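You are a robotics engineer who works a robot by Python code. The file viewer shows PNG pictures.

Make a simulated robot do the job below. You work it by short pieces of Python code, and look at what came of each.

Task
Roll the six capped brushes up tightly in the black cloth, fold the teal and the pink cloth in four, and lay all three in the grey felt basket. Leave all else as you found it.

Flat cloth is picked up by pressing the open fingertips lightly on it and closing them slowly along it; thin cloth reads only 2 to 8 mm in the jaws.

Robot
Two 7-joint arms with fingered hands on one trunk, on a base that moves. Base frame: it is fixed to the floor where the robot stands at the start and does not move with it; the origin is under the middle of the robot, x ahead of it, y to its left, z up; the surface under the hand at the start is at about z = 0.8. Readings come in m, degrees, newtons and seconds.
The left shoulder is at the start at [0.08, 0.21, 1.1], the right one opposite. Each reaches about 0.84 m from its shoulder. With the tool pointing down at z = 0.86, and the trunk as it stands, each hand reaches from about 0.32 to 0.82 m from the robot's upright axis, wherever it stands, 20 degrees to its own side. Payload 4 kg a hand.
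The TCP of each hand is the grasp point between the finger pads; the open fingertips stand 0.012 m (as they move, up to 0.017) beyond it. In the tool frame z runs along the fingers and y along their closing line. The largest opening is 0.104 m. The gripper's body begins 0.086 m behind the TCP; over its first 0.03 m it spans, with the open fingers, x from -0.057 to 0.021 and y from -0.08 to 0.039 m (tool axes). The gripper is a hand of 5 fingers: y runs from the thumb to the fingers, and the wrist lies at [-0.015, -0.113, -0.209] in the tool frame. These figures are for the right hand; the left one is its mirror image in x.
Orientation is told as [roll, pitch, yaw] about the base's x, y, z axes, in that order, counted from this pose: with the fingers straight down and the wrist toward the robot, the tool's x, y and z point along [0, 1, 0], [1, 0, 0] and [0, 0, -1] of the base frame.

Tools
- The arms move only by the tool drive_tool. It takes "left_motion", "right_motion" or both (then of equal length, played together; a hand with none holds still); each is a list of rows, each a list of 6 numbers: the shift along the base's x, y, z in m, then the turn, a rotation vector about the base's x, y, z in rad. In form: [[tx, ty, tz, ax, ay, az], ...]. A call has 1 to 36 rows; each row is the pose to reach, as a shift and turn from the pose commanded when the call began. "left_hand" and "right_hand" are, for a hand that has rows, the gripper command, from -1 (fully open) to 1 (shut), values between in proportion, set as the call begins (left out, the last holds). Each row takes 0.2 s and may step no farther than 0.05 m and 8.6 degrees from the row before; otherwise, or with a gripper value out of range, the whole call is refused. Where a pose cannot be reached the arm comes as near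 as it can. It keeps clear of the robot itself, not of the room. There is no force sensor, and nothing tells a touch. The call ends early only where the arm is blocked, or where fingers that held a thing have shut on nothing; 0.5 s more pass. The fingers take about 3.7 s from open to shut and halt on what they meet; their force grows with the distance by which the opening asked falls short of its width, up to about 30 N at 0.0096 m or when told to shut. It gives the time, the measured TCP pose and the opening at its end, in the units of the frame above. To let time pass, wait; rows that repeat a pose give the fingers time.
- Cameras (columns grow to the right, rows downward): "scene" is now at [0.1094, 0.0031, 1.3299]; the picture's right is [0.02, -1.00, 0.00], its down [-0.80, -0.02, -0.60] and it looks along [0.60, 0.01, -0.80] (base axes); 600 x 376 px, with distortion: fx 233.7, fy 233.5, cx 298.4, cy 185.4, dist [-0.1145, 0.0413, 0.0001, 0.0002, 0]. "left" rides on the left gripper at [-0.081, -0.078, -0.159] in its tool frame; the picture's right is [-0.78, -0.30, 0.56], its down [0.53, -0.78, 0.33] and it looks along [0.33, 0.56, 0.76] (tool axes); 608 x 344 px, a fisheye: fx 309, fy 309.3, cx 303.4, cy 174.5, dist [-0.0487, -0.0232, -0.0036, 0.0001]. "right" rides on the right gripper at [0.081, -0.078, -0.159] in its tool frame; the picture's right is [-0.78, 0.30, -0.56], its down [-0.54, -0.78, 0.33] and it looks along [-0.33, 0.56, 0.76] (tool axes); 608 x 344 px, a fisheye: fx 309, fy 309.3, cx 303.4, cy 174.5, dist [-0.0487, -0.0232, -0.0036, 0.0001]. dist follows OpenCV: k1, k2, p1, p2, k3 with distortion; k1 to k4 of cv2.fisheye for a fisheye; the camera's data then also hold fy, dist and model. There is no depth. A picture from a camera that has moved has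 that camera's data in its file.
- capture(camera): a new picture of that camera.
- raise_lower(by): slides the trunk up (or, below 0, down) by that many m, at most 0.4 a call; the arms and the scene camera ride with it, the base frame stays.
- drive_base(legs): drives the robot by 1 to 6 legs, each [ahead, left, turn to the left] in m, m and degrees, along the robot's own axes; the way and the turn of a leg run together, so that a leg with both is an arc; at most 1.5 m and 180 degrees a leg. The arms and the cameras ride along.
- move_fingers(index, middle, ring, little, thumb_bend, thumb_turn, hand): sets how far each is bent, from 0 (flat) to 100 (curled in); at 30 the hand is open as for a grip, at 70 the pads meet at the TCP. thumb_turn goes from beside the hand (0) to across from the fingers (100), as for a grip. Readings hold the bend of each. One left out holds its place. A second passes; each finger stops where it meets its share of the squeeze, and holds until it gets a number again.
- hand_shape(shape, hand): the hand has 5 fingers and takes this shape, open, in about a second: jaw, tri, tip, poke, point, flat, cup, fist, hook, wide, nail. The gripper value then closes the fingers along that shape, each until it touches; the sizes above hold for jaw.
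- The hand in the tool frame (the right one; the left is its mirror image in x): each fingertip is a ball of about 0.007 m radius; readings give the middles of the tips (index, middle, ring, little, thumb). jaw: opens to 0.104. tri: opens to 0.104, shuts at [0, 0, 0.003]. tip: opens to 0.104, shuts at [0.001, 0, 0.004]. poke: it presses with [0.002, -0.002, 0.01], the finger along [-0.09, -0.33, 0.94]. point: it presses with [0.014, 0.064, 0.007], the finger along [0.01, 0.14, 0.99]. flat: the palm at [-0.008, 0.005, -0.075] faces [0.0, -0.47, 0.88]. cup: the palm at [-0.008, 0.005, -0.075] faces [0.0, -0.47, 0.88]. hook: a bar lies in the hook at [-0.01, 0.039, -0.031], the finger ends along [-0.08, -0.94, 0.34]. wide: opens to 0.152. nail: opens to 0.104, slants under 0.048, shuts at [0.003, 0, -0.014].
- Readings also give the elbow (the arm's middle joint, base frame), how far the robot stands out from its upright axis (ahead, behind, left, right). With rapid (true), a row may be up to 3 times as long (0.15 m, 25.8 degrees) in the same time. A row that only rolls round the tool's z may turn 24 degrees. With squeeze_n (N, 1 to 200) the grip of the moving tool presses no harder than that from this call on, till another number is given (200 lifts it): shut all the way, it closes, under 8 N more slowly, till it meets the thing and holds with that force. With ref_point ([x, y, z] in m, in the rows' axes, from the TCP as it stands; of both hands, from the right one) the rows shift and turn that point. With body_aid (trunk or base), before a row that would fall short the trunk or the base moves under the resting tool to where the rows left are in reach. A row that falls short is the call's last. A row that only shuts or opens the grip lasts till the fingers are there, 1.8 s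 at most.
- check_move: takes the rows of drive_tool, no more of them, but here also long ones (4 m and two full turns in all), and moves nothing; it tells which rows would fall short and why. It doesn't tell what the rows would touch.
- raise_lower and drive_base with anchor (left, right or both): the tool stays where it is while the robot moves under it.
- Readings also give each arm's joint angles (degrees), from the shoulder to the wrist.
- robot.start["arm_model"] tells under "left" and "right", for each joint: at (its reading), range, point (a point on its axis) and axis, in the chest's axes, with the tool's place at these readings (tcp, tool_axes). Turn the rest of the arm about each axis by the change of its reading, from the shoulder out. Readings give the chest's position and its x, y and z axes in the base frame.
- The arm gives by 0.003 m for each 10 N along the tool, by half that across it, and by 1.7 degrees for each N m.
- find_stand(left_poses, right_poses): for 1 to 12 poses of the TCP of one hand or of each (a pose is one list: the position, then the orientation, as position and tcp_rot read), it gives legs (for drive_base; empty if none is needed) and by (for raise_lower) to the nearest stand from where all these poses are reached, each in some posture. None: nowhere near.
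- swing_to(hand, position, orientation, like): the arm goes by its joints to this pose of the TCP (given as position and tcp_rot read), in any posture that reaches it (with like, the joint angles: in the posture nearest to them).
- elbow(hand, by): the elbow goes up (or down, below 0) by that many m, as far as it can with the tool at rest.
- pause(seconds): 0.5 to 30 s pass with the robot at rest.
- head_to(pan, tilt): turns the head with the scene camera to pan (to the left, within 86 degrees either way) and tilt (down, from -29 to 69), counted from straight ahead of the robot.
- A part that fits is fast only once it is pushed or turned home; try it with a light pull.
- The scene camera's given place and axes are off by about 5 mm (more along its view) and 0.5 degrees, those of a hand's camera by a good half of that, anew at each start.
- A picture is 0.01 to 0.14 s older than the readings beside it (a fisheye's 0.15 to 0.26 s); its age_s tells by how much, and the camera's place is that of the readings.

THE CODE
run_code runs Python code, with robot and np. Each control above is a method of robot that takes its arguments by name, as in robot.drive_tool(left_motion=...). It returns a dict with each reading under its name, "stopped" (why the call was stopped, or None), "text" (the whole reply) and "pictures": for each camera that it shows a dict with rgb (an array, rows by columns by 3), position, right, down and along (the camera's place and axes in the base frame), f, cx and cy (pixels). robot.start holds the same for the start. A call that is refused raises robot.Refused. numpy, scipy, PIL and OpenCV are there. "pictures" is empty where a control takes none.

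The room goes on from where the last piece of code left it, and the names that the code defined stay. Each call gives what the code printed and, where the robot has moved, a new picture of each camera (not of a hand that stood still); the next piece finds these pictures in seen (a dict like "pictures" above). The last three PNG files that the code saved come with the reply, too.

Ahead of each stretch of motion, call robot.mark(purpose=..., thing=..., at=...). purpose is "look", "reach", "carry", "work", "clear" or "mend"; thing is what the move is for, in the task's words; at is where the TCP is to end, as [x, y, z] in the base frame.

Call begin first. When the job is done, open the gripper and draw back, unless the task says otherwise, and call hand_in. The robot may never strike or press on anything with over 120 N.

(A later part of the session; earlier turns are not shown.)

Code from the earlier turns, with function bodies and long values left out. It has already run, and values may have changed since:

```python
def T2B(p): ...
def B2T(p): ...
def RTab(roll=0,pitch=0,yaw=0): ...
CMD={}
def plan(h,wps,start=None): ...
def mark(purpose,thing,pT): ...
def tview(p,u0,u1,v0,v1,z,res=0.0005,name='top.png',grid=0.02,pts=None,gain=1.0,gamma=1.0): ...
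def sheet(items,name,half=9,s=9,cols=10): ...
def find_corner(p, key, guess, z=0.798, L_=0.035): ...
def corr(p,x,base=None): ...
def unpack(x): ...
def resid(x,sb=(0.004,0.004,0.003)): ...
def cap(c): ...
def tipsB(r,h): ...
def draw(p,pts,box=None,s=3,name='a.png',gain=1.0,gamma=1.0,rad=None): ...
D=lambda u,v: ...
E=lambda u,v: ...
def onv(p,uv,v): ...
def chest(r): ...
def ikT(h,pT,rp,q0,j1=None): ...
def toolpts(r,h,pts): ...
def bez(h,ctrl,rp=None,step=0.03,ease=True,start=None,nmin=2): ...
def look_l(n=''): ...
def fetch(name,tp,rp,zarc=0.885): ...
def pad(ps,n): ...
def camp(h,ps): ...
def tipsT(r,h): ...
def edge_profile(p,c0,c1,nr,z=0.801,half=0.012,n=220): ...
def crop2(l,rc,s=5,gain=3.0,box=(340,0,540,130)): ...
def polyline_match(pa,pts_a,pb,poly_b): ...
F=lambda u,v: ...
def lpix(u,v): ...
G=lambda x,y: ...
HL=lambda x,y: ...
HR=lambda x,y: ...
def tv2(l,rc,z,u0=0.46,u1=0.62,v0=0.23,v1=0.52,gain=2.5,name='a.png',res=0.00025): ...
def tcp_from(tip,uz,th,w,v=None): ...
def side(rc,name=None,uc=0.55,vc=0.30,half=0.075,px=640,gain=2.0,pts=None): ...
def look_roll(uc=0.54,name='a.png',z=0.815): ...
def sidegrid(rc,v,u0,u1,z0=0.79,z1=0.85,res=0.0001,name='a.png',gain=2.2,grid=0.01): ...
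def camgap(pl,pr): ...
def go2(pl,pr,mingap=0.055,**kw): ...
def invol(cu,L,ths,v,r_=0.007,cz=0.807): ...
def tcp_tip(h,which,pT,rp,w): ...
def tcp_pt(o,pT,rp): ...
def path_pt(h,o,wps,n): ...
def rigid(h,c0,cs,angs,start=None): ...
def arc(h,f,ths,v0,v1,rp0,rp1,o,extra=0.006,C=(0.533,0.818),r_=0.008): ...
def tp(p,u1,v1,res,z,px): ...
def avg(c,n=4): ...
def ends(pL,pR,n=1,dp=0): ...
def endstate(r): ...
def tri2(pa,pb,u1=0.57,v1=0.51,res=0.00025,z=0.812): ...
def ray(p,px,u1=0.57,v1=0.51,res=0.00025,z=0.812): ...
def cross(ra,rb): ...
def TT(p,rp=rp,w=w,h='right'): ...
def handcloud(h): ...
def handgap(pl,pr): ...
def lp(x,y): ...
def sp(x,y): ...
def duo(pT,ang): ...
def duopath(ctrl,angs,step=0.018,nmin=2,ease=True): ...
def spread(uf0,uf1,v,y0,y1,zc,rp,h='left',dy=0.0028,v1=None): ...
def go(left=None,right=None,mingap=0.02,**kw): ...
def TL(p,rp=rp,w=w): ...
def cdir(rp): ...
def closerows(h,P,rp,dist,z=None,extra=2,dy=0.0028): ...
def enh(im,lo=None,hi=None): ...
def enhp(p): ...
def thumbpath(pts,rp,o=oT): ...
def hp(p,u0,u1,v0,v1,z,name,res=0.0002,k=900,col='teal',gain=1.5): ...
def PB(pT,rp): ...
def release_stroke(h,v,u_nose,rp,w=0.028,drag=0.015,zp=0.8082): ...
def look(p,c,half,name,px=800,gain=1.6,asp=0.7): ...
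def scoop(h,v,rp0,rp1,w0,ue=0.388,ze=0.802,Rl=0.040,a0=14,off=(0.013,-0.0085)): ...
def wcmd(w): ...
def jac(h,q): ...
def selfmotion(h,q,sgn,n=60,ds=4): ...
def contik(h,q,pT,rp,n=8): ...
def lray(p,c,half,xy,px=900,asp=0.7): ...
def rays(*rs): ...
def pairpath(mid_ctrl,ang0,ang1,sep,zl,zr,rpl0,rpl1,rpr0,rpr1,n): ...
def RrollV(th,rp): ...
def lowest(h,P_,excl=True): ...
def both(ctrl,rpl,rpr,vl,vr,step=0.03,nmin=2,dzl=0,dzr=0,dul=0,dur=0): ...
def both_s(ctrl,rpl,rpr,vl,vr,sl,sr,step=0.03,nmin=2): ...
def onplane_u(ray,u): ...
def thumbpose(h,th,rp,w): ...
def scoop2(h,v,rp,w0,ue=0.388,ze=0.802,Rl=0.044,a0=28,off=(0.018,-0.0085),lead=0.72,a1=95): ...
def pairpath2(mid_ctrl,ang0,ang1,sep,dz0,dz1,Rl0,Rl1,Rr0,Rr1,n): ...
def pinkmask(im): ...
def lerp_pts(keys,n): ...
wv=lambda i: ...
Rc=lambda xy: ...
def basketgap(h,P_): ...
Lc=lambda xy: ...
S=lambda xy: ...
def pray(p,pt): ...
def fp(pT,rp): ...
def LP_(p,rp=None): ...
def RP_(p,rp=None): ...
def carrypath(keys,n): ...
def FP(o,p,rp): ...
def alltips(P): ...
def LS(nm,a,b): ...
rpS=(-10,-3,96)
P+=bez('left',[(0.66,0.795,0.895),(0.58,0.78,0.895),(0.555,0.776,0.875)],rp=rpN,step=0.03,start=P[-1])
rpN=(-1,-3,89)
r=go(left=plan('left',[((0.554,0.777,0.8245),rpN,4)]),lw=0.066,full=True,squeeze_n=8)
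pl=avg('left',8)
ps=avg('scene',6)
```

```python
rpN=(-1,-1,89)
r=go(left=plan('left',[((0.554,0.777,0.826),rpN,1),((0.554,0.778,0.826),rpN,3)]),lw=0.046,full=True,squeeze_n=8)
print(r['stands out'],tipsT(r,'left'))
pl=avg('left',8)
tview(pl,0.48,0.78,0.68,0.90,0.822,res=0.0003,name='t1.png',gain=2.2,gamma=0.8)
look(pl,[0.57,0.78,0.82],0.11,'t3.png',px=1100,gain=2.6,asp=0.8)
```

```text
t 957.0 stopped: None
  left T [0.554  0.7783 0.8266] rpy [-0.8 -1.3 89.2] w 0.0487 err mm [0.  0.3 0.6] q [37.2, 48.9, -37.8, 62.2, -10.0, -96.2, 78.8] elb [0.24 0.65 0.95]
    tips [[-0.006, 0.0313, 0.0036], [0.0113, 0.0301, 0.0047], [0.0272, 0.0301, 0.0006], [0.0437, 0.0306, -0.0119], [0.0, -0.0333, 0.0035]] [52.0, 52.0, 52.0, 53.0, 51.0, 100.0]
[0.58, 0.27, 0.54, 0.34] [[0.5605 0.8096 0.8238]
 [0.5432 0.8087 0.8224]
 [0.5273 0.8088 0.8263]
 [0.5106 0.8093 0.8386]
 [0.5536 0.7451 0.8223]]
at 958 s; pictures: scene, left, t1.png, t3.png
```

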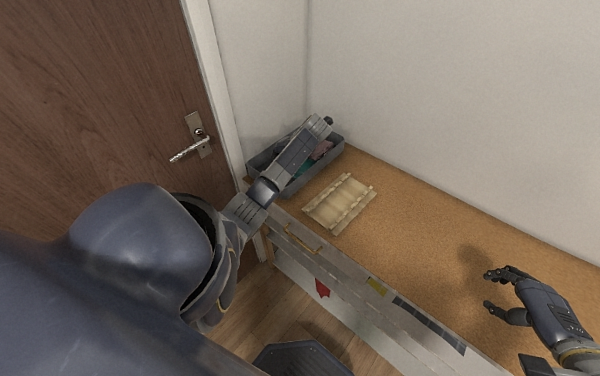

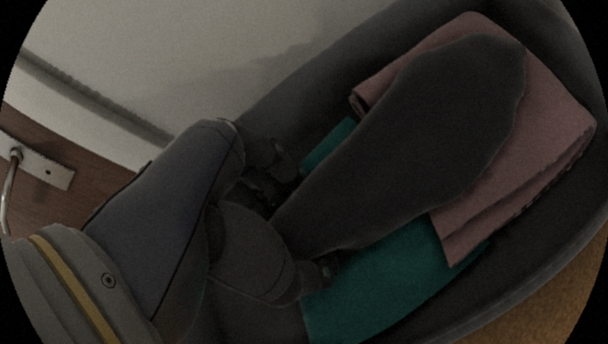

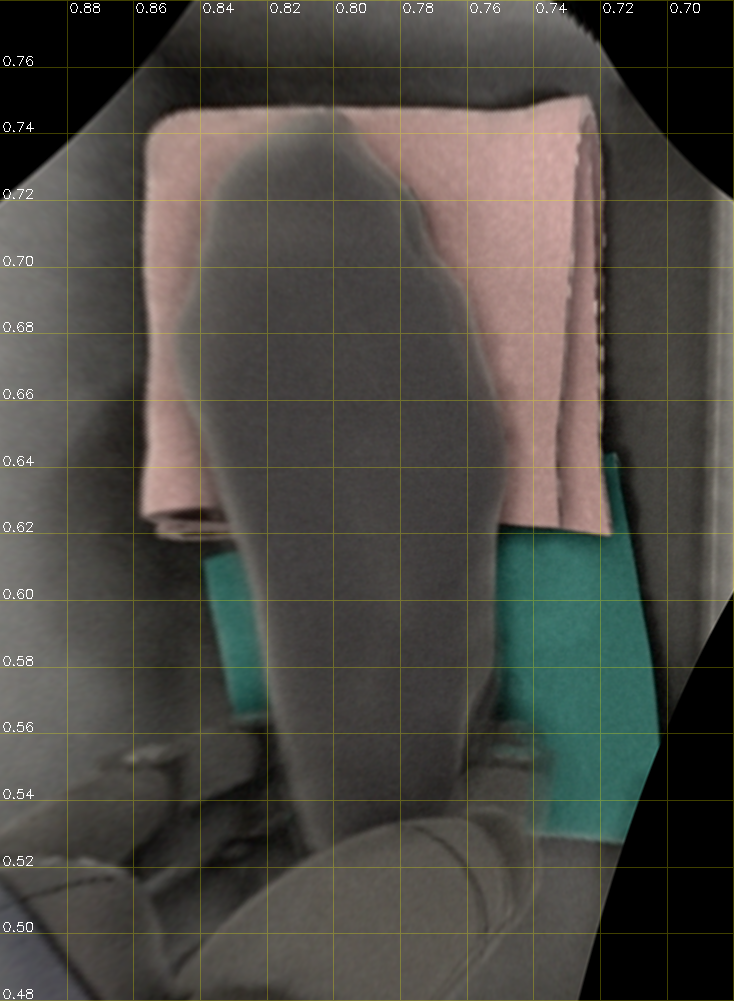

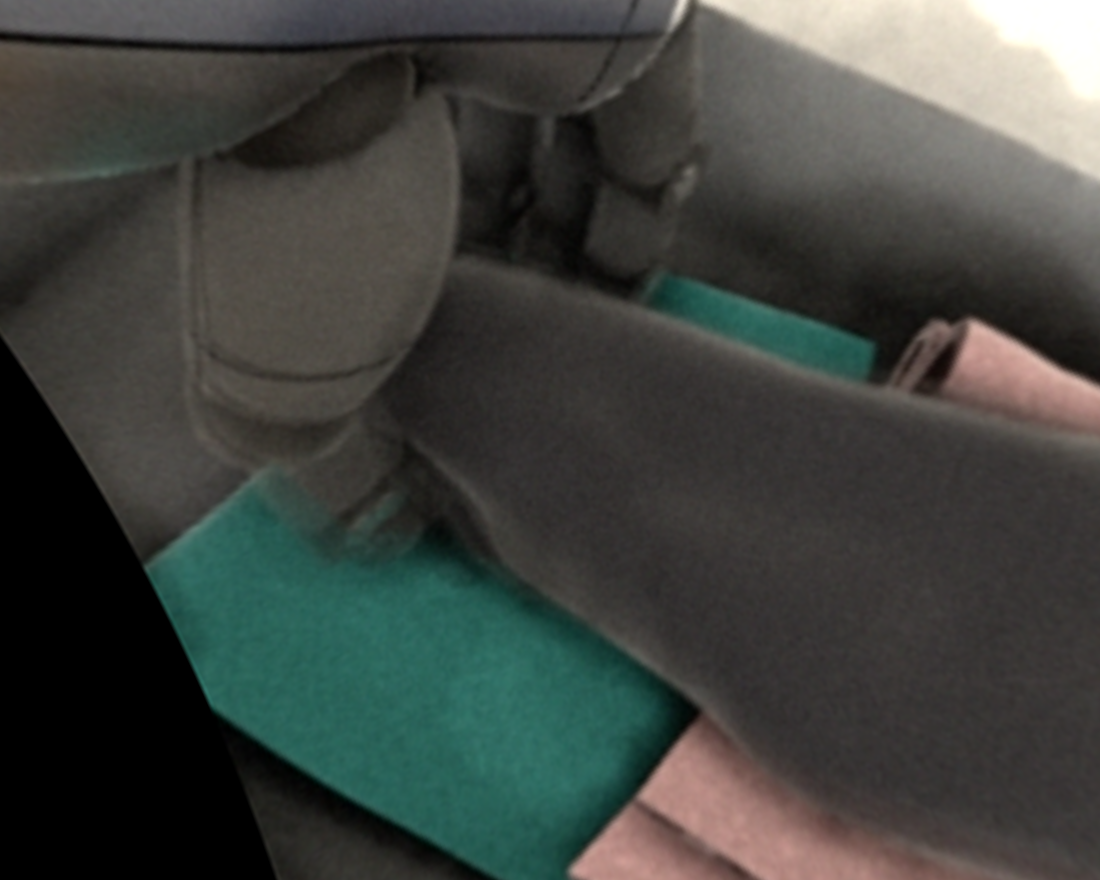

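```python
pl=avg('left',8); ps=avg('scene',6)
tview(pl,0.48,0.78,0.68,0.90,0.822,res=0.0003,name='t1.png',gain=2.2,gamma=0.8)
look(pl,[0.57,0.78,0.82],0.11,'t3.png',px=1100,gain=2.6,asp=0.8)
a=robot.capture(camera='left'); print({k:a[k] for k in a if k not in('pictures',)})
```

```text
{'stopped': None, 'text': 'taken', 'taken': ''}
at 958 s; pictures: t1.png, t3.png
```

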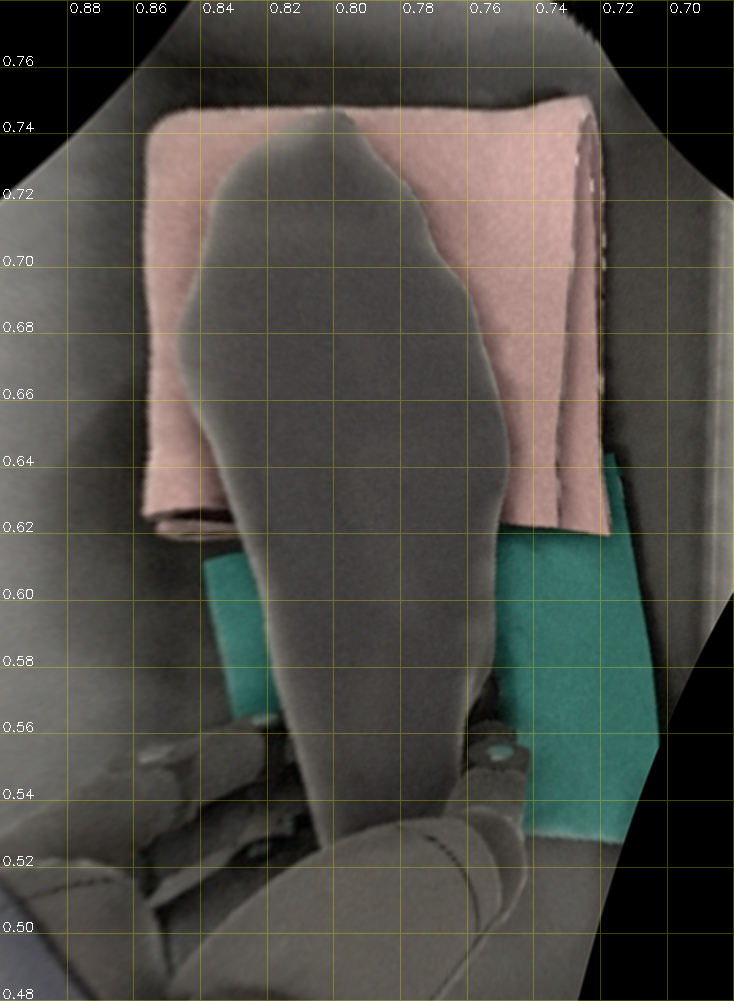

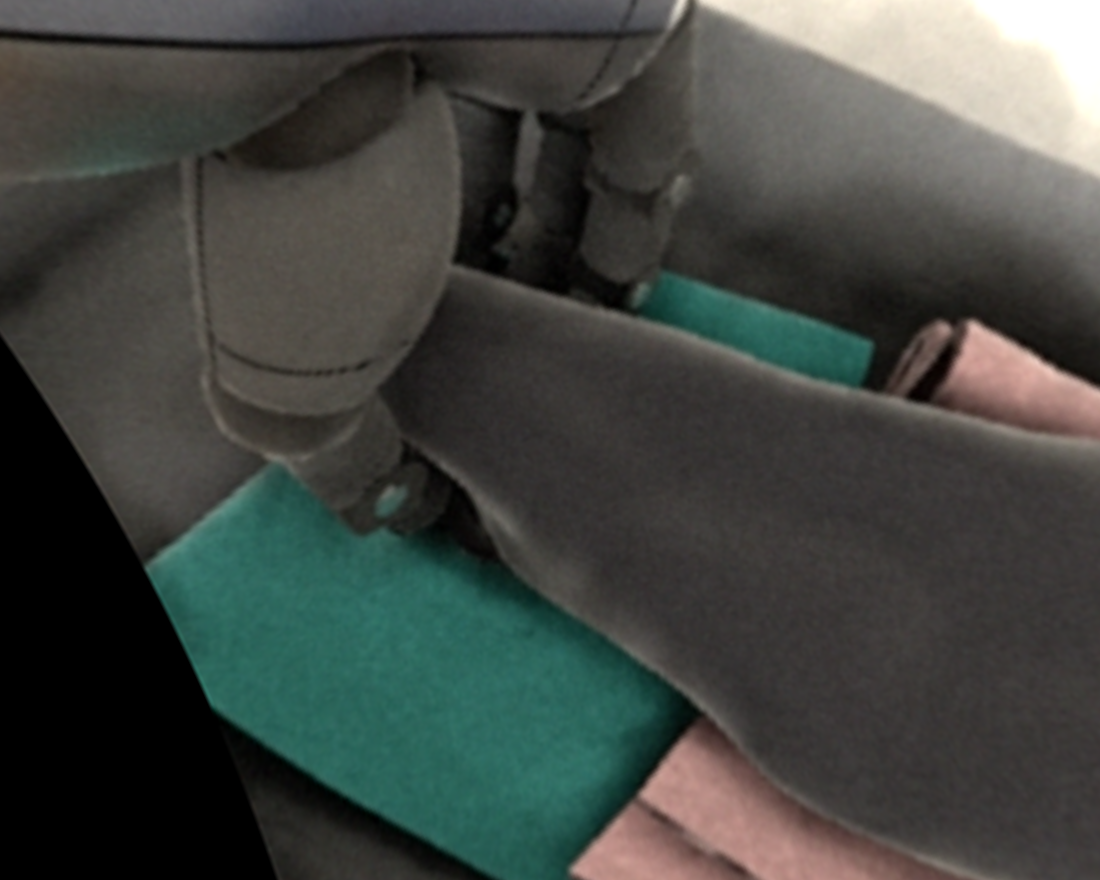

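```python
mark('clear','black roll',(0.575,0.775,0.90))
r=go(left=plan('left',[((0.554,0.778,0.8265),rpN,5)]),lw=0.088,squeeze_n=8)
P=plan('left',[((0.554,0.778,0.835),rpN,1),((0.554,0.778,0.86),rpN,1),((0.56,0.778,0.885),rpN,1),((0.57,0.778,0.90),(-1,-3,89),1)])
r=go(left=P,full=True)
pl=avg('left',8); ps=avg('scene',6)
tview(pl,0.48,0.78,0.68,0.90,0.828,res=0.0003,name='t1.png',gain=2.2,gamma=0.8)
look(ps,[0.58,0.78,0.825],0.12,'t2.png',px=1000,gain=2.2)
look(pl,[0.62,0.78,0.82],0.14,'t3.png',px=1100,gain=2.6,asp=0.8)
print(B2T(pl['position']))
```

```text
t 959.1 stopped: None
  left T [0.5541 0.7782 0.8263] rpy [-0.8 -1.3 89.2] w 0.0859 err mm [ 0.1  0.2 -0.2] q [37.2, 48.9, -37.8, 62.3, -10.0, -96.2, 78.8] elb [0.24 0.65 0.95]
t 960.4 stopped: None
  left T [0.5695 0.7774 0.9004] rpy [-0.9 -3.1 89.2] w 0.0859 err mm [-0.5 -0.6  0.4] q [34.5, 56.9, -35.8, 62.7, -9.9, -103.5, 75.4] elb [0.27 0.66 0.98]
    tips [[-0.0051, 0.0507, 0.0027], [0.0106, 0.05, 0.0042], [0.0281, 0.0522, 0.0002], [0.0427, 0.0516, -0.0163], [0.0003, -0.0523, 0.0028]] [36.0, 36.0, 36.0, 37.0, 37.0, 98.0]
[0.6463 0.6911 1.0534]
at 960 s; pictures: scene, left, t1.png, t2.png, t3.png
```

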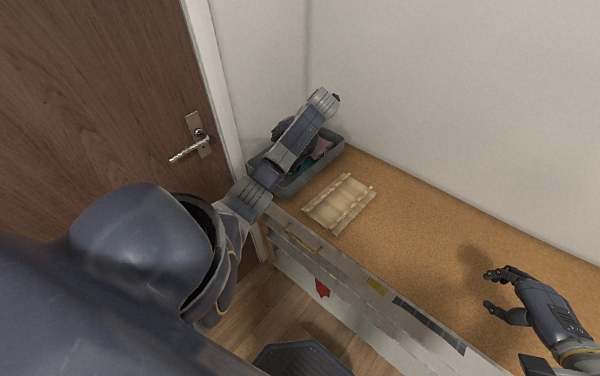

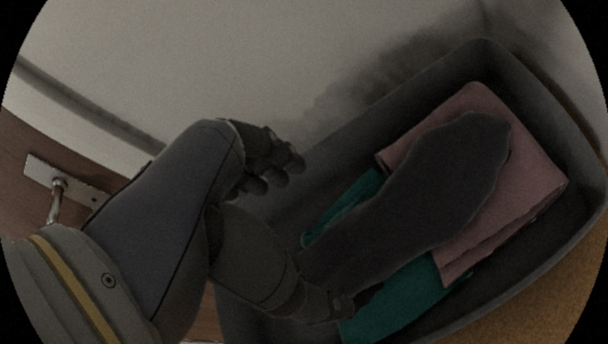

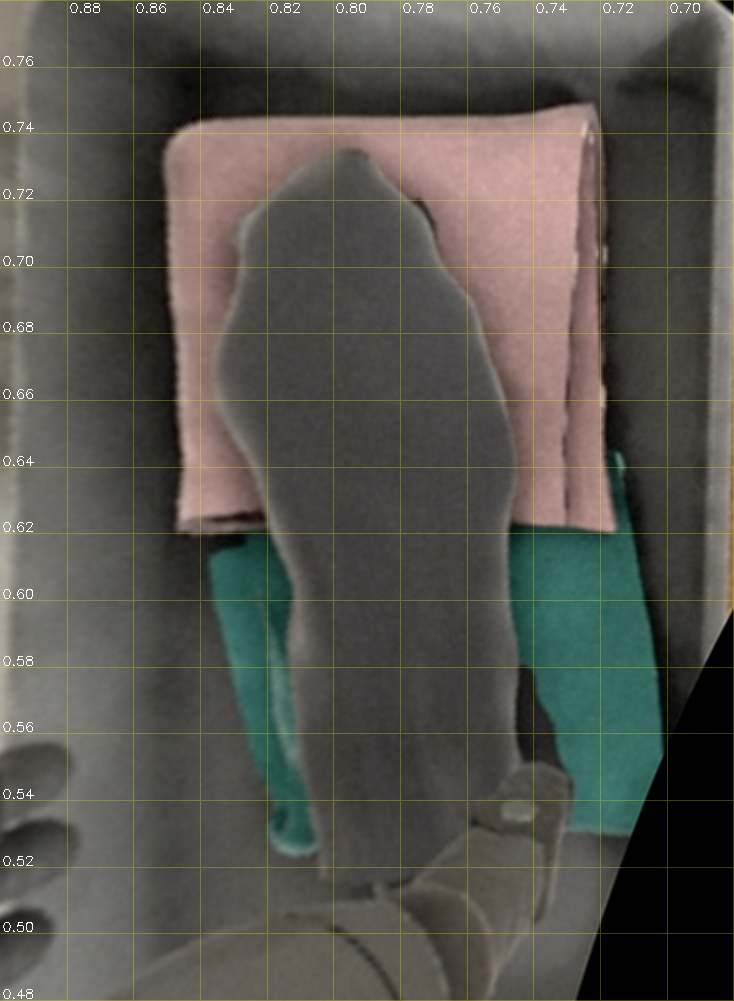

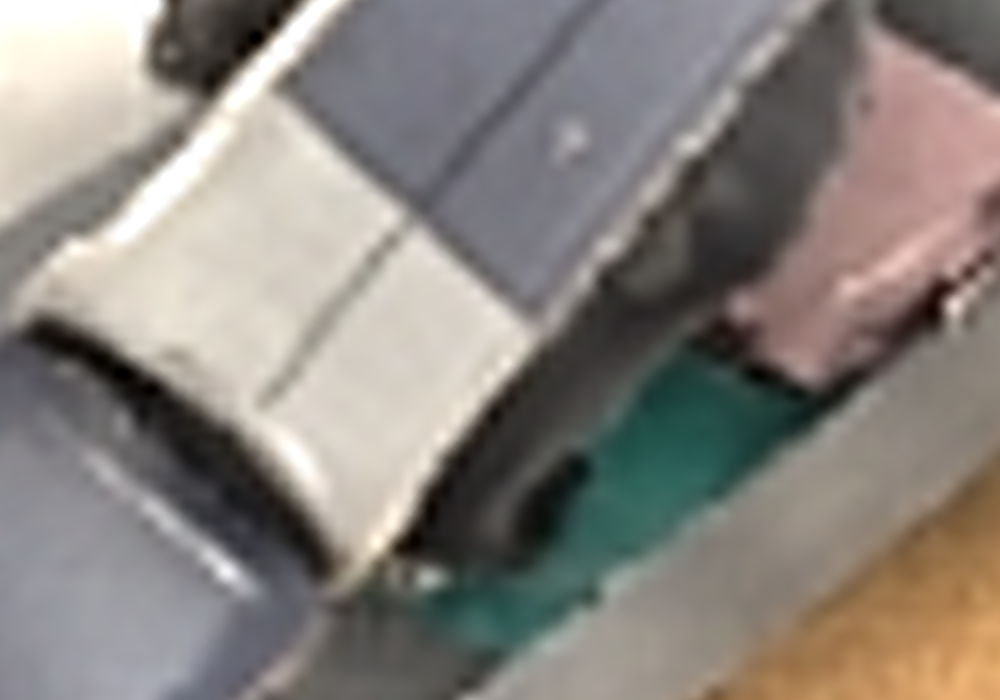

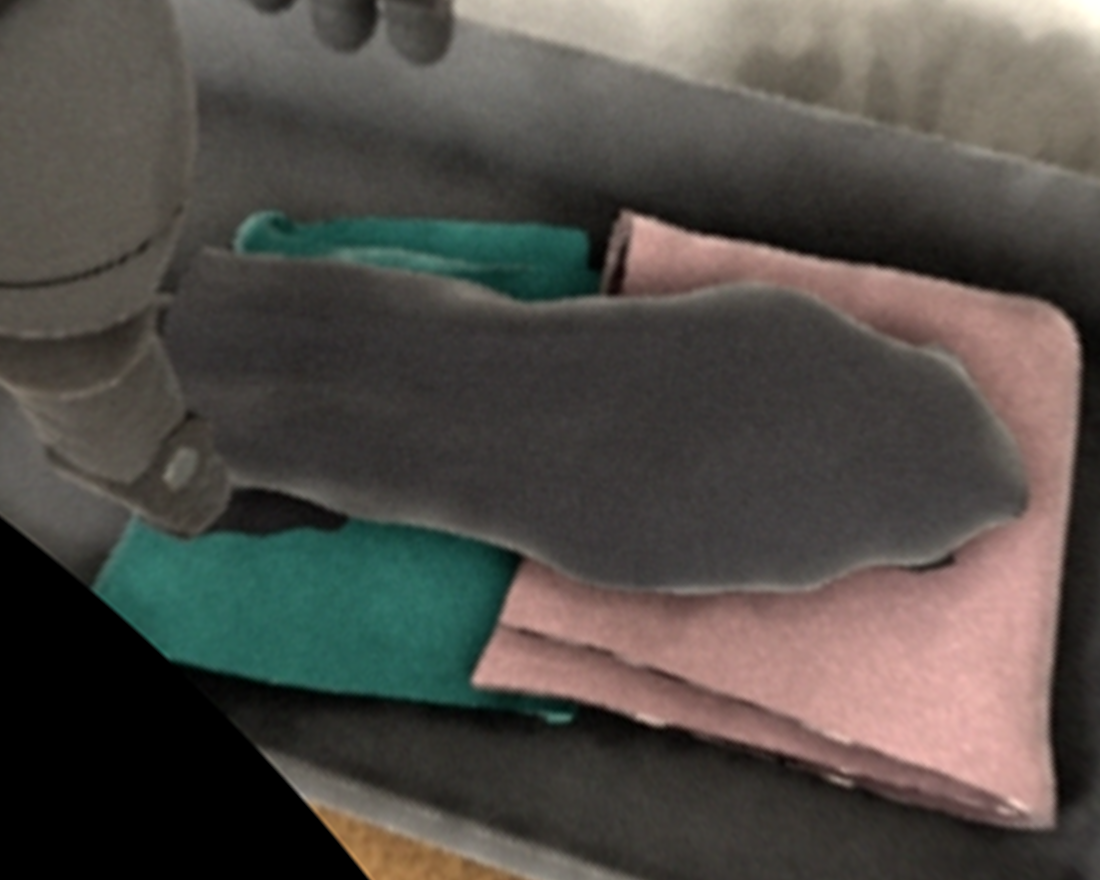

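```python
pl=avg('left',16)
look(pl,[0.565,0.815,0.815],0.065,'t3.png',px=1200,gain=3.0,asp=0.7)
tview(pl,0.50,0.66,0.76,0.87,0.815,res=0.00017,name='t1.png',gain=2.6,gamma=0.8,grid=0.01)
```

```text
at 960 s; pictures: t3.png, t1.png
```

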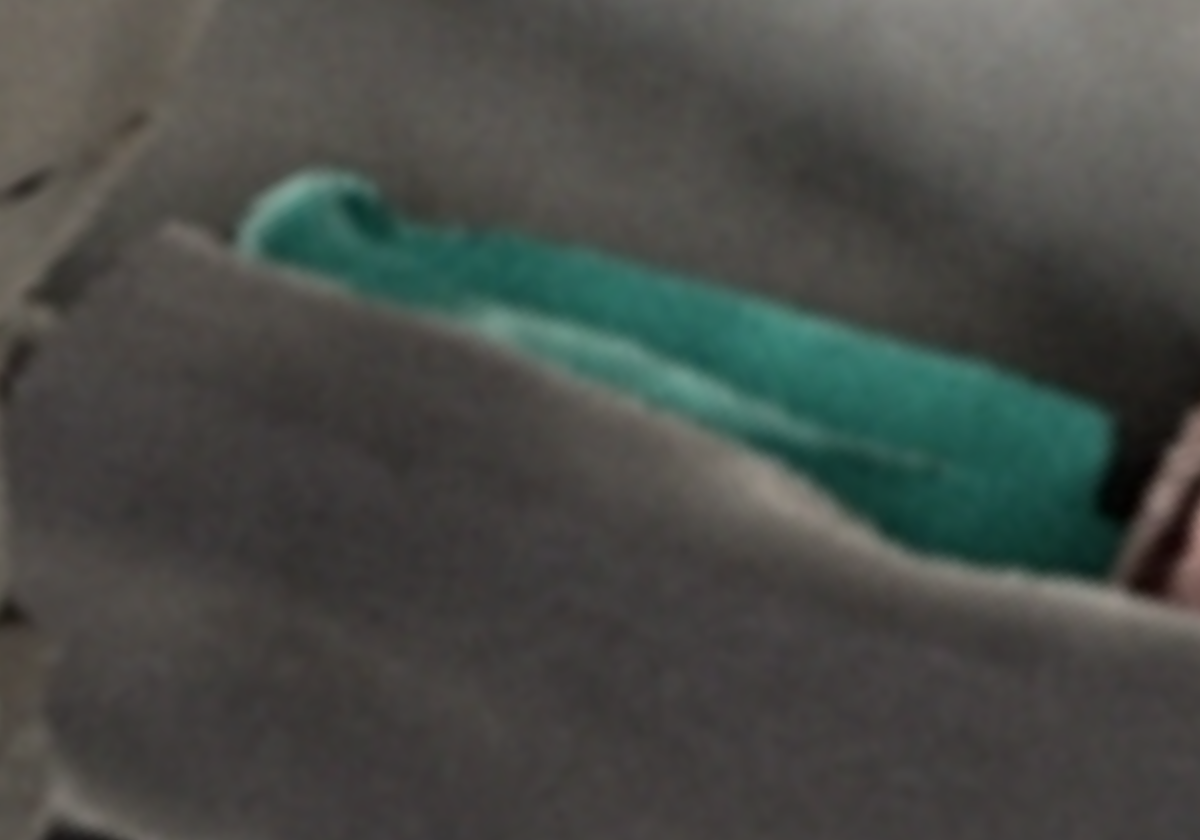

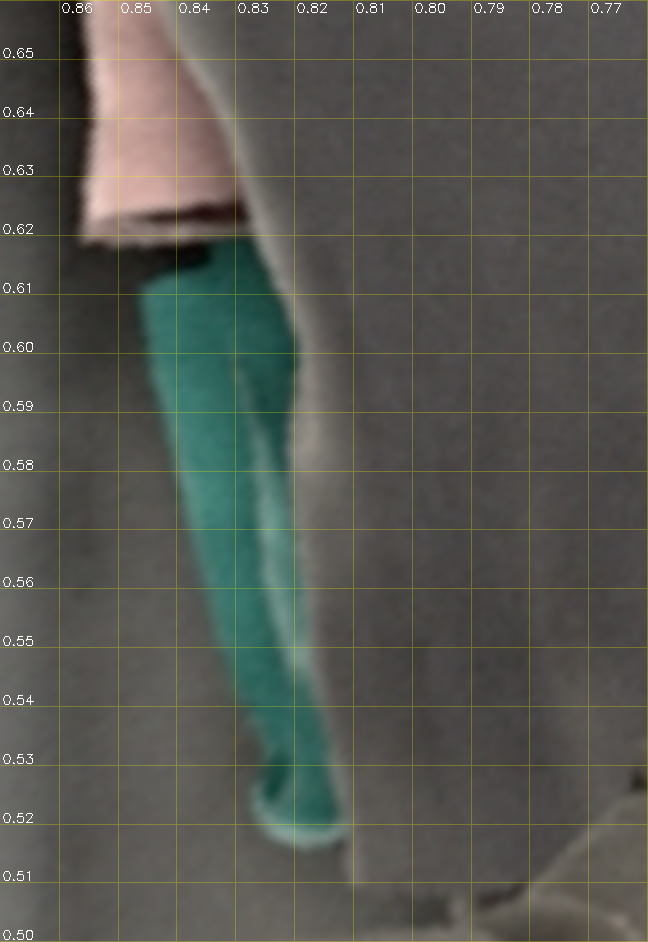

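```python
rpT=(-6,5,97)
oM=np.array([0.011,0.0425,0.004])
def TP(p): return tuple(tcp_pt(oM,np.array(p),rpT))
print(TP((0.549,0.8125,0.817)))
print(contik('left',np.array(r['left_joint angles']),TP((0.549,0.8125,0.86)),rpT),contik('left',np.array(r['left_joint angles']),TP((0.549,0.8125,0.817)),rpT))
P=plan('left',[(TP((0.552,0.816,0.868)),rpT,3),(TP((0.549,0.8135,0.845)),rpT,1),(TP((0.549,0.8125,0.830)),rpT,1)])
go(left=P,check=True); print(basketgap('left',P))
```

```text
(np.float64(0.5645484715414419), np.float64(0.7722031668575073), np.float64(0.8258125065339595))
[  34.6741   53.6537  -30.6105   61.6961   -6.9997 -101.5116   83.3118] [ 34.6887  50.1769 -31.547   58.8415  -7.719  -95.9373  85.7637]
4 rows every row is in reach
left fingertips at the last pose, as now bent (base frame): [[0.662, 0.747, 0.832], [0.645, 0.747, 0.83], [0.628, 0.748, 0.832], [0.611, 0.749, 0.846], [0.656, 0.645, 0.84]]
[(0.038, 0.881, 0.849), (0.032, 0.868, 0.852), (0.022, 0.845, 0.849), (0.018, 0.83, 0.848)]
at 960 s; pictures: scene
```

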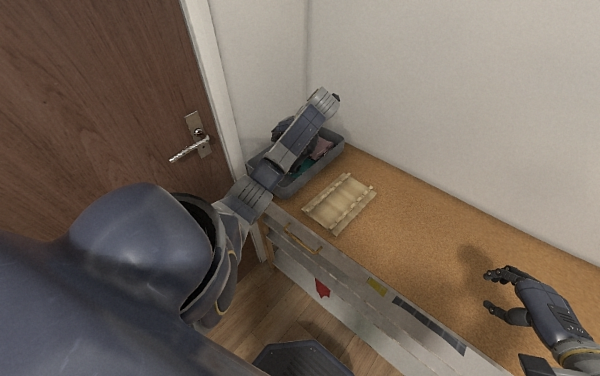

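```python
print(len(plan('left',[(TP((0.552,0.816,0.868)),rpT,0.005)])))
mark('work','teal cloth (smooth the curled edge)',TP((0.549,0.8125,0.817)))
P=bez('left',[TP((0.552,0.816,0.87)),TP((0.549,0.8135,0.85)),TP((0.549,0.8125,0.8185))],rp=rpT,step=0.015)
print(len(P))
r=go(left=P,lw=0.070,full=True,squeeze_n=16)
print(tipsT(r,'left'))
pl=avg('left',8)
look(pl,[0.565,0.795,0.815],0.08,'t3.png',px=1100,gain=3.0,asp=0.7)
```

```text
5
7
t 962.2 stopped: None
  left T [0.564  0.7725 0.8273] rpy [-5.9  4.9 97.1] w 0.0709 err mm [-0.5  0.3 -0. ] q [35.2, 50.0, -32.1, 60.0, -7.6, -96.8, 85.8] elb [0.25 0.64 0.95]
    tips [[-0.0064, 0.041, 0.0047], [0.0107, 0.0421, 0.0038], [0.0269, 0.0428, -0.0001], [0.0423, 0.0419, -0.0119], [0.0003, -0.0428, 0.0034]] [43.0, 43.0, 43.0, 45.0, 42.0, 99.0]
[[0.5658 0.8136 0.8198]
 [0.5487 0.8125 0.8188]
 [0.5322 0.8113 0.821 ]
 [0.5158 0.8092 0.8312]
 [0.5694 0.7299 0.8276]]
at 962 s; pictures: scene, left, t3.png
```

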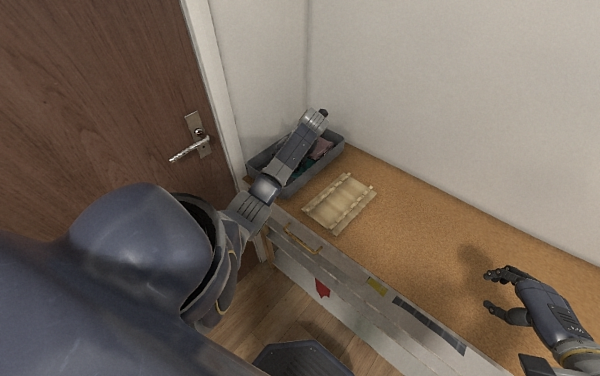

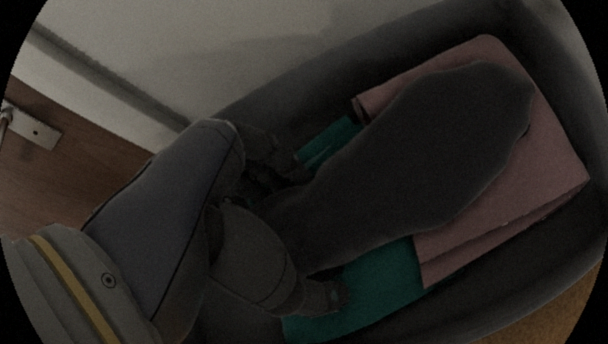

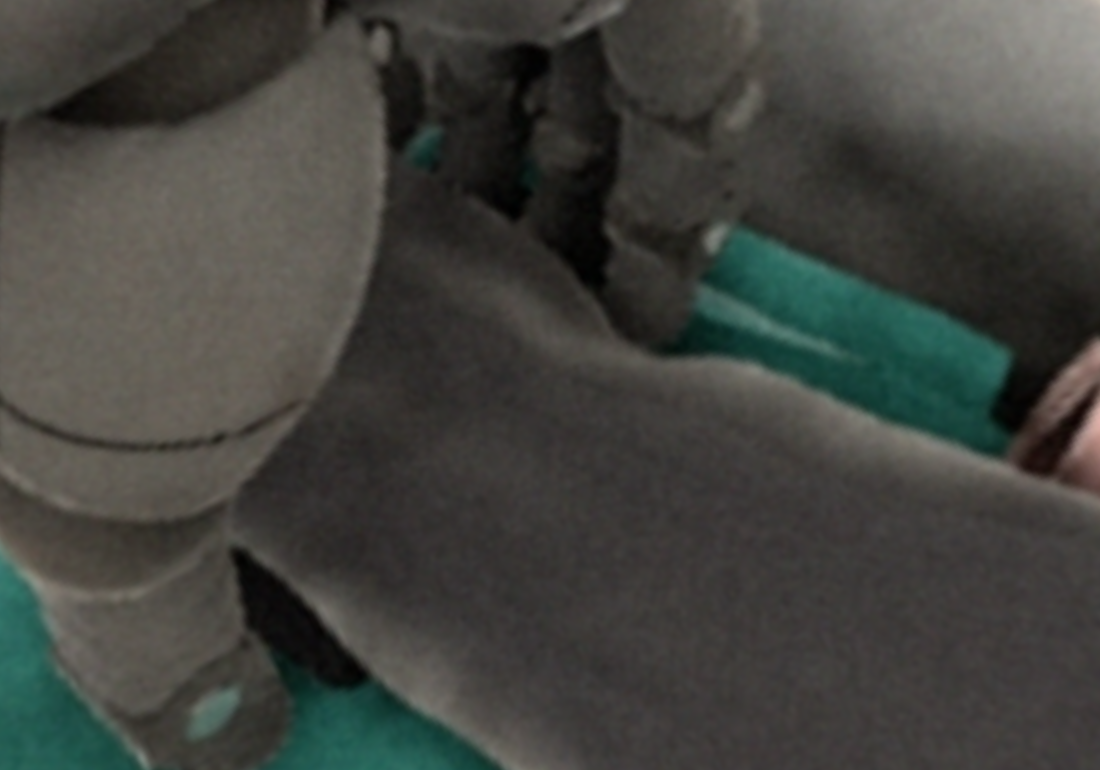

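```python
c0=np.array([0.5645,0.7722,0.8273])
P=[]
for dv,dz in [(0.002,0),(0.004,-0.001),(0.007,-0.003),(0.010,-0.0035),(0.013,-0.0035),(0.016,-0.003),(0.018,0.002),(0.018,0.015),(0.016,0.04),(0.012,0.065)]:
    P.append((T2B(c0+[-0.12*dv,dv,dz]),RTab(rpT)))
r=go(left=P,lw=0.098,full=True)
print(tipsT(r,'left'),r['stands out'])
pl=avg('left',12)
look(pl,[0.60,0.785,0.815],0.13,'t3.png',px=1200,gain=2.8,asp=0.7)
tview(pl,0.48,0.78,0.68,0.90,0.822,res=0.0003,name='t1.png',gain=2.2,gamma=0.8)
print(B2T(pl['position']))
```

```text
Traceback (most recent call last):
  File "code503", line 5, in <module>
    P.append((T2B(c0+[-0.12*dv,dv,dz]),RTab(rpT)))
                                       ~~~~^^^^^
  File "code5", line 11, in RTab
    def RTab(roll=0,pitch=0,yaw=0): return RT@Rrpy([roll,pitch,yaw])
                                              ~~~~^^^^^^^^^^^^^^^^^^
  File "code5", line 9, in Rrpy
    def Rrpy(rpy): return Rot.from_euler('xyz',rpy,degrees=True).as_matrix()@R0
                          ~~~~~~~~~~~~~~^^^^^^^^^^^^^^^^^^^^^^^^
ValueError: setting an array element with a sequence. The requested array has an inhomogeneous shape after 1 dimensions. The detected shape was (3,) + inhomogeneous part.
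at 962 s; pictures: none, as the robot has not moved
```

```python
P=[]
for dv,dz in [(0.002,0),(0.004,-0.001),(0.007,-0.003),(0.010,-0.0035),(0.013,-0.0035),(0.016,-0.003),(0.018,0.002),(0.018,0.015),(0.016,0.04),(0.012,0.065)]:
    P.append((T2B(c0+np.array([-0.12*dv,dv,dz])),RTab(*rpT)))
print(np.round(P[0][0]-CMD['left'][0],4), np.abs(P[0][1]-CMD['left'][1]).max())
r=go(left=P,lw=0.098,full=True)
print(tipsT(r,'left'),r['stands out'])
pl=avg('left',12)
look(pl,[0.60,0.785,0.815],0.13,'t3.png',px=1200,gain=2.8,asp=0.7)
tview(pl,0.48,0.78,0.68,0.90,0.822,res=0.0003,name='t1.png',gain=2.2,gamma=0.8)
print(B2T(pl['position']))
```

```text
[-0.     0.002 -0.   ] 3.3306690738754696e-16
t 964.9 stopped: None
  left T [0.5624 0.7846 0.8927] rpy [-5.9  4.9 97.1] w 0.0955 err mm [-0.6  0.4  0.4] q [36.5, 56.3, -31.3, 62.9, -5.4, -104.0, 81.5] elb [0.27 0.66 0.98]
    tips [[-0.0061, 0.0525, 0.0052], [0.0111, 0.0559, 0.0043], [0.0275, 0.0562, -0.0002], [0.0434, 0.0548, -0.0174], [0.0004, -0.0579, 0.002]] [34.0, 32.0, 33.0, 33.0, 35.0, 98.0]
[[0.5626 0.837  0.8837]
 [0.5451 0.8381 0.8825]
 [0.5284 0.8366 0.8853]
 [0.5109 0.8343 0.9008]
 [0.5694 0.7272 0.8956]] [0.58, 0.27, 0.56, 0.34]
[0.6336 0.7302 1.0622]
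at 965 s; pictures: scene, left, t3.png, t1.png
```

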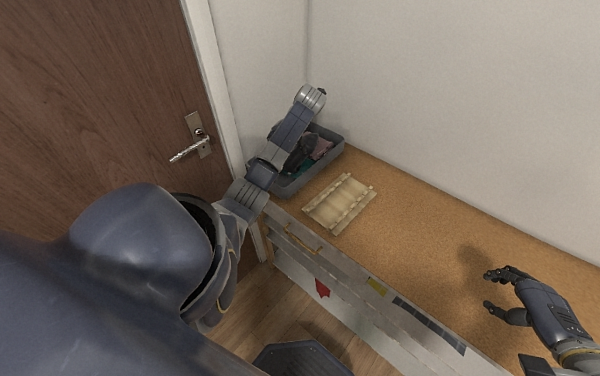

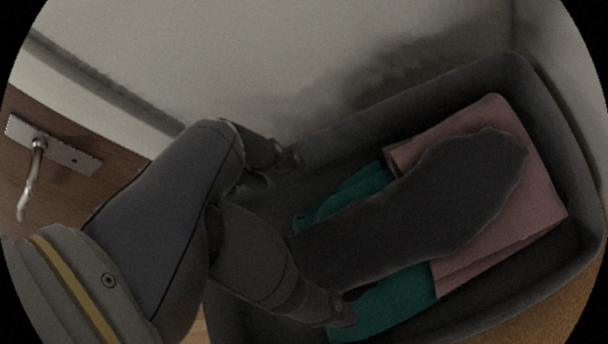

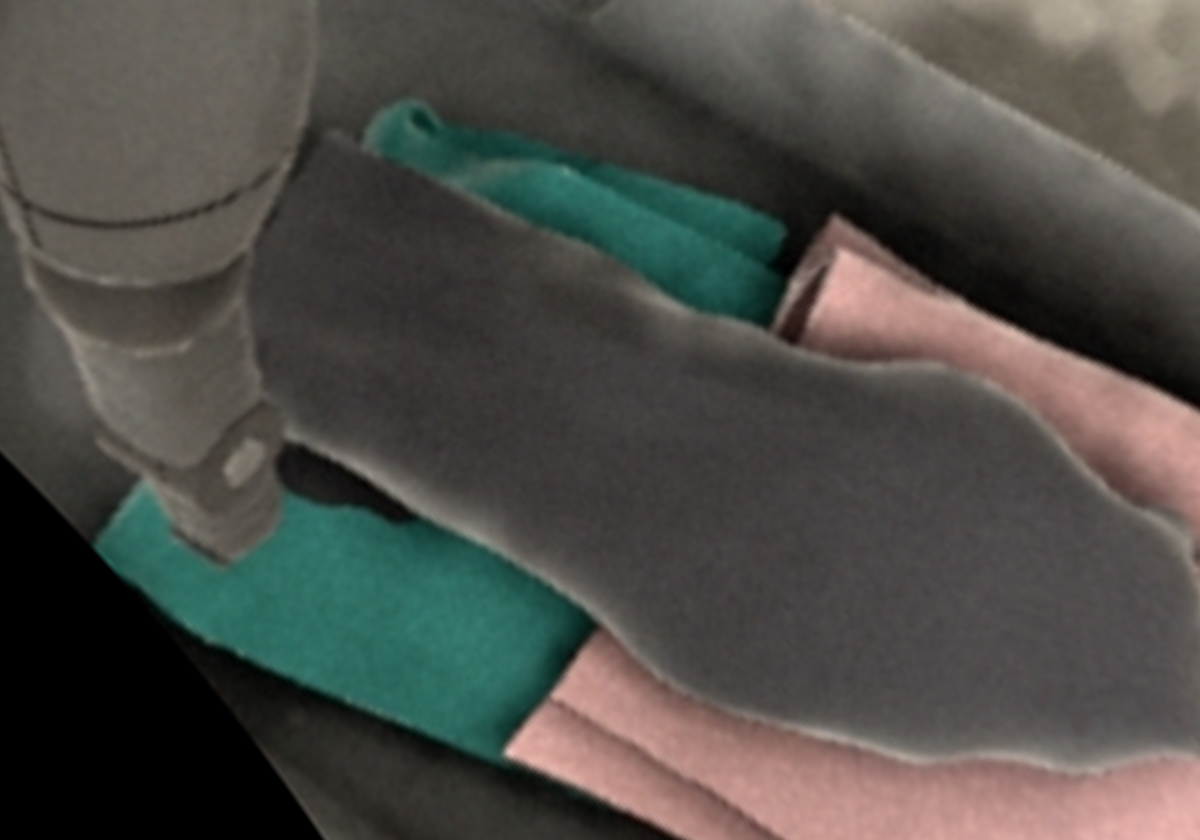

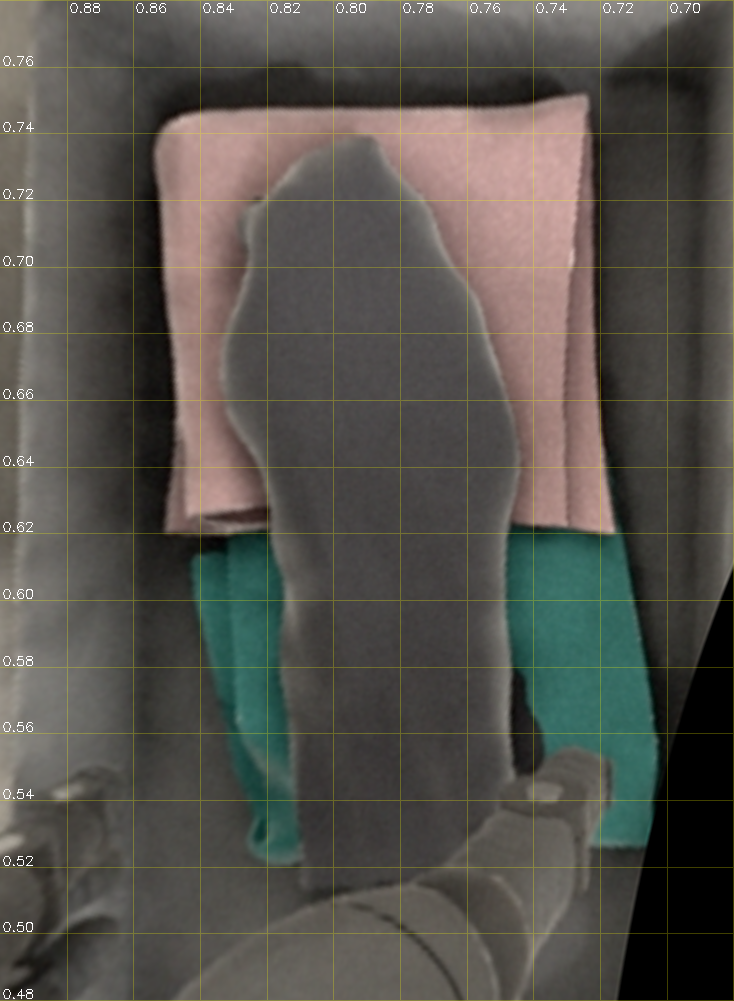

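```python
q=np.array(r['left_joint angles'])
for tgt,rp in [((0.48,0.73,0.96),(0,-18,25)),((0.47,0.72,0.95),(0,-22,15)),((0.46,0.60,0.96),(0,-22,15))]:
    P=bez('left',[(0.555,0.78,0.94),tgt],rp=rp,step=0.03)
    go(left=P,check=True); print(contik('left',q,tgt,rp), min(x[0] for x in basketgap('left',P)))
```

```text
12 rows every row is in reach
left fingertips at the last pose, as now bent (base frame): [[0.617, 0.675, 0.972], [0.615, 0.693, 0.974], [0.609, 0.707, 0.978], [0.598, 0.721, 0.994], [0.516, 0.649, 0.941]]
[ 71.0492  33.4055 -45.1133 114.519   18.4488 -81.0717  12.7628] 0.05
14 rows every row is in reach
left fingertips at the last pose, as now bent (base frame): [[0.606, 0.658, 0.965], [0.607, 0.675, 0.968], [0.603, 0.691, 0.971], [0.593, 0.705, 0.988], [0.504, 0.649, 0.927]]
[ 79.6256  26.8386 -46.8477 116.3784  29.3152 -73.3884  -2.4571] 0.05
14 rows every row is in reach
left fingertips at the last pose, as now bent (base frame): [[0.581, 0.54, 0.975], [0.582, 0.557, 0.978], [0.578, 0.573, 0.981], [0.568, 0.588, 0.998], [0.479, 0.532, 0.937]]
[ 69.0676  19.9766 -58.341  130.8222   7.0438 -82.0475  14.6031] 0.051
at 965 s; pictures: scene
```

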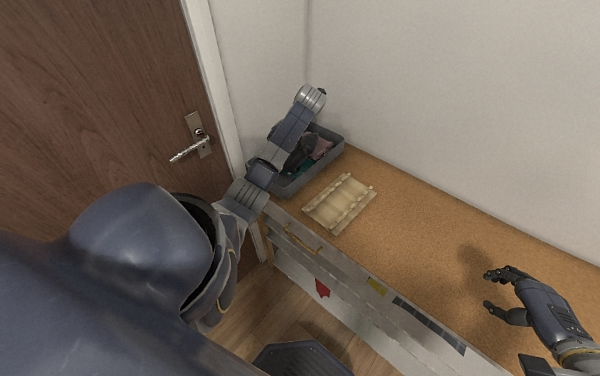

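```python
mark('clear','black roll in the grey felt basket',(0.48,0.73,0.96))
P=bez('left',[(0.555,0.78,0.94),(0.48,0.73,0.96)],rp=(0,-18,25),step=0.03)
r=go(left=P,lw=0.104,full=True)
print(r['stands out'])
pl=avg('left',12); ps=avg('scene',10)
print(B2T(pl['position']))
look(pl,[0.60,0.785,0.815],0.16,'t3.png',px=1100,gain=2.6,asp=0.9)
look(pl,[0.525,0.775,0.818],0.06,'t1.png',px=1100,gain=3.5,asp=0.7)
look(ps,[0.58,0.78,0.825],0.13,'t2.png',px=1000,gain=2.2)
```

```text
t 967.7 stopped: None
  left T [0.4799 0.7296 0.9607] rpy [  0.2 -18.   25.1] w 0.0975 err mm [-0.1 -0.4  0.7] q [71.4, 33.4, -45.6, 115.2, 18.1, -81.4, 13.1] elb [0.11 0.66 0.9 ]
    tips [[-0.0059, 0.0593, 0.0028], [0.011, 0.0594, 0.0046], [0.0281, 0.0602, 0.0003], [0.0418, 0.0569, -0.019], [-0.0002, -0.0599, 0.0011]] [30.0, 30.0, 30.0, 30.0, 35.0, 97.0]
[0.55, 0.27, 0.5, 0.34]
[0.4046 0.6053 1.0852]
at 969 s; pictures: scene, left, t3.png, t1.png, t2.png
```

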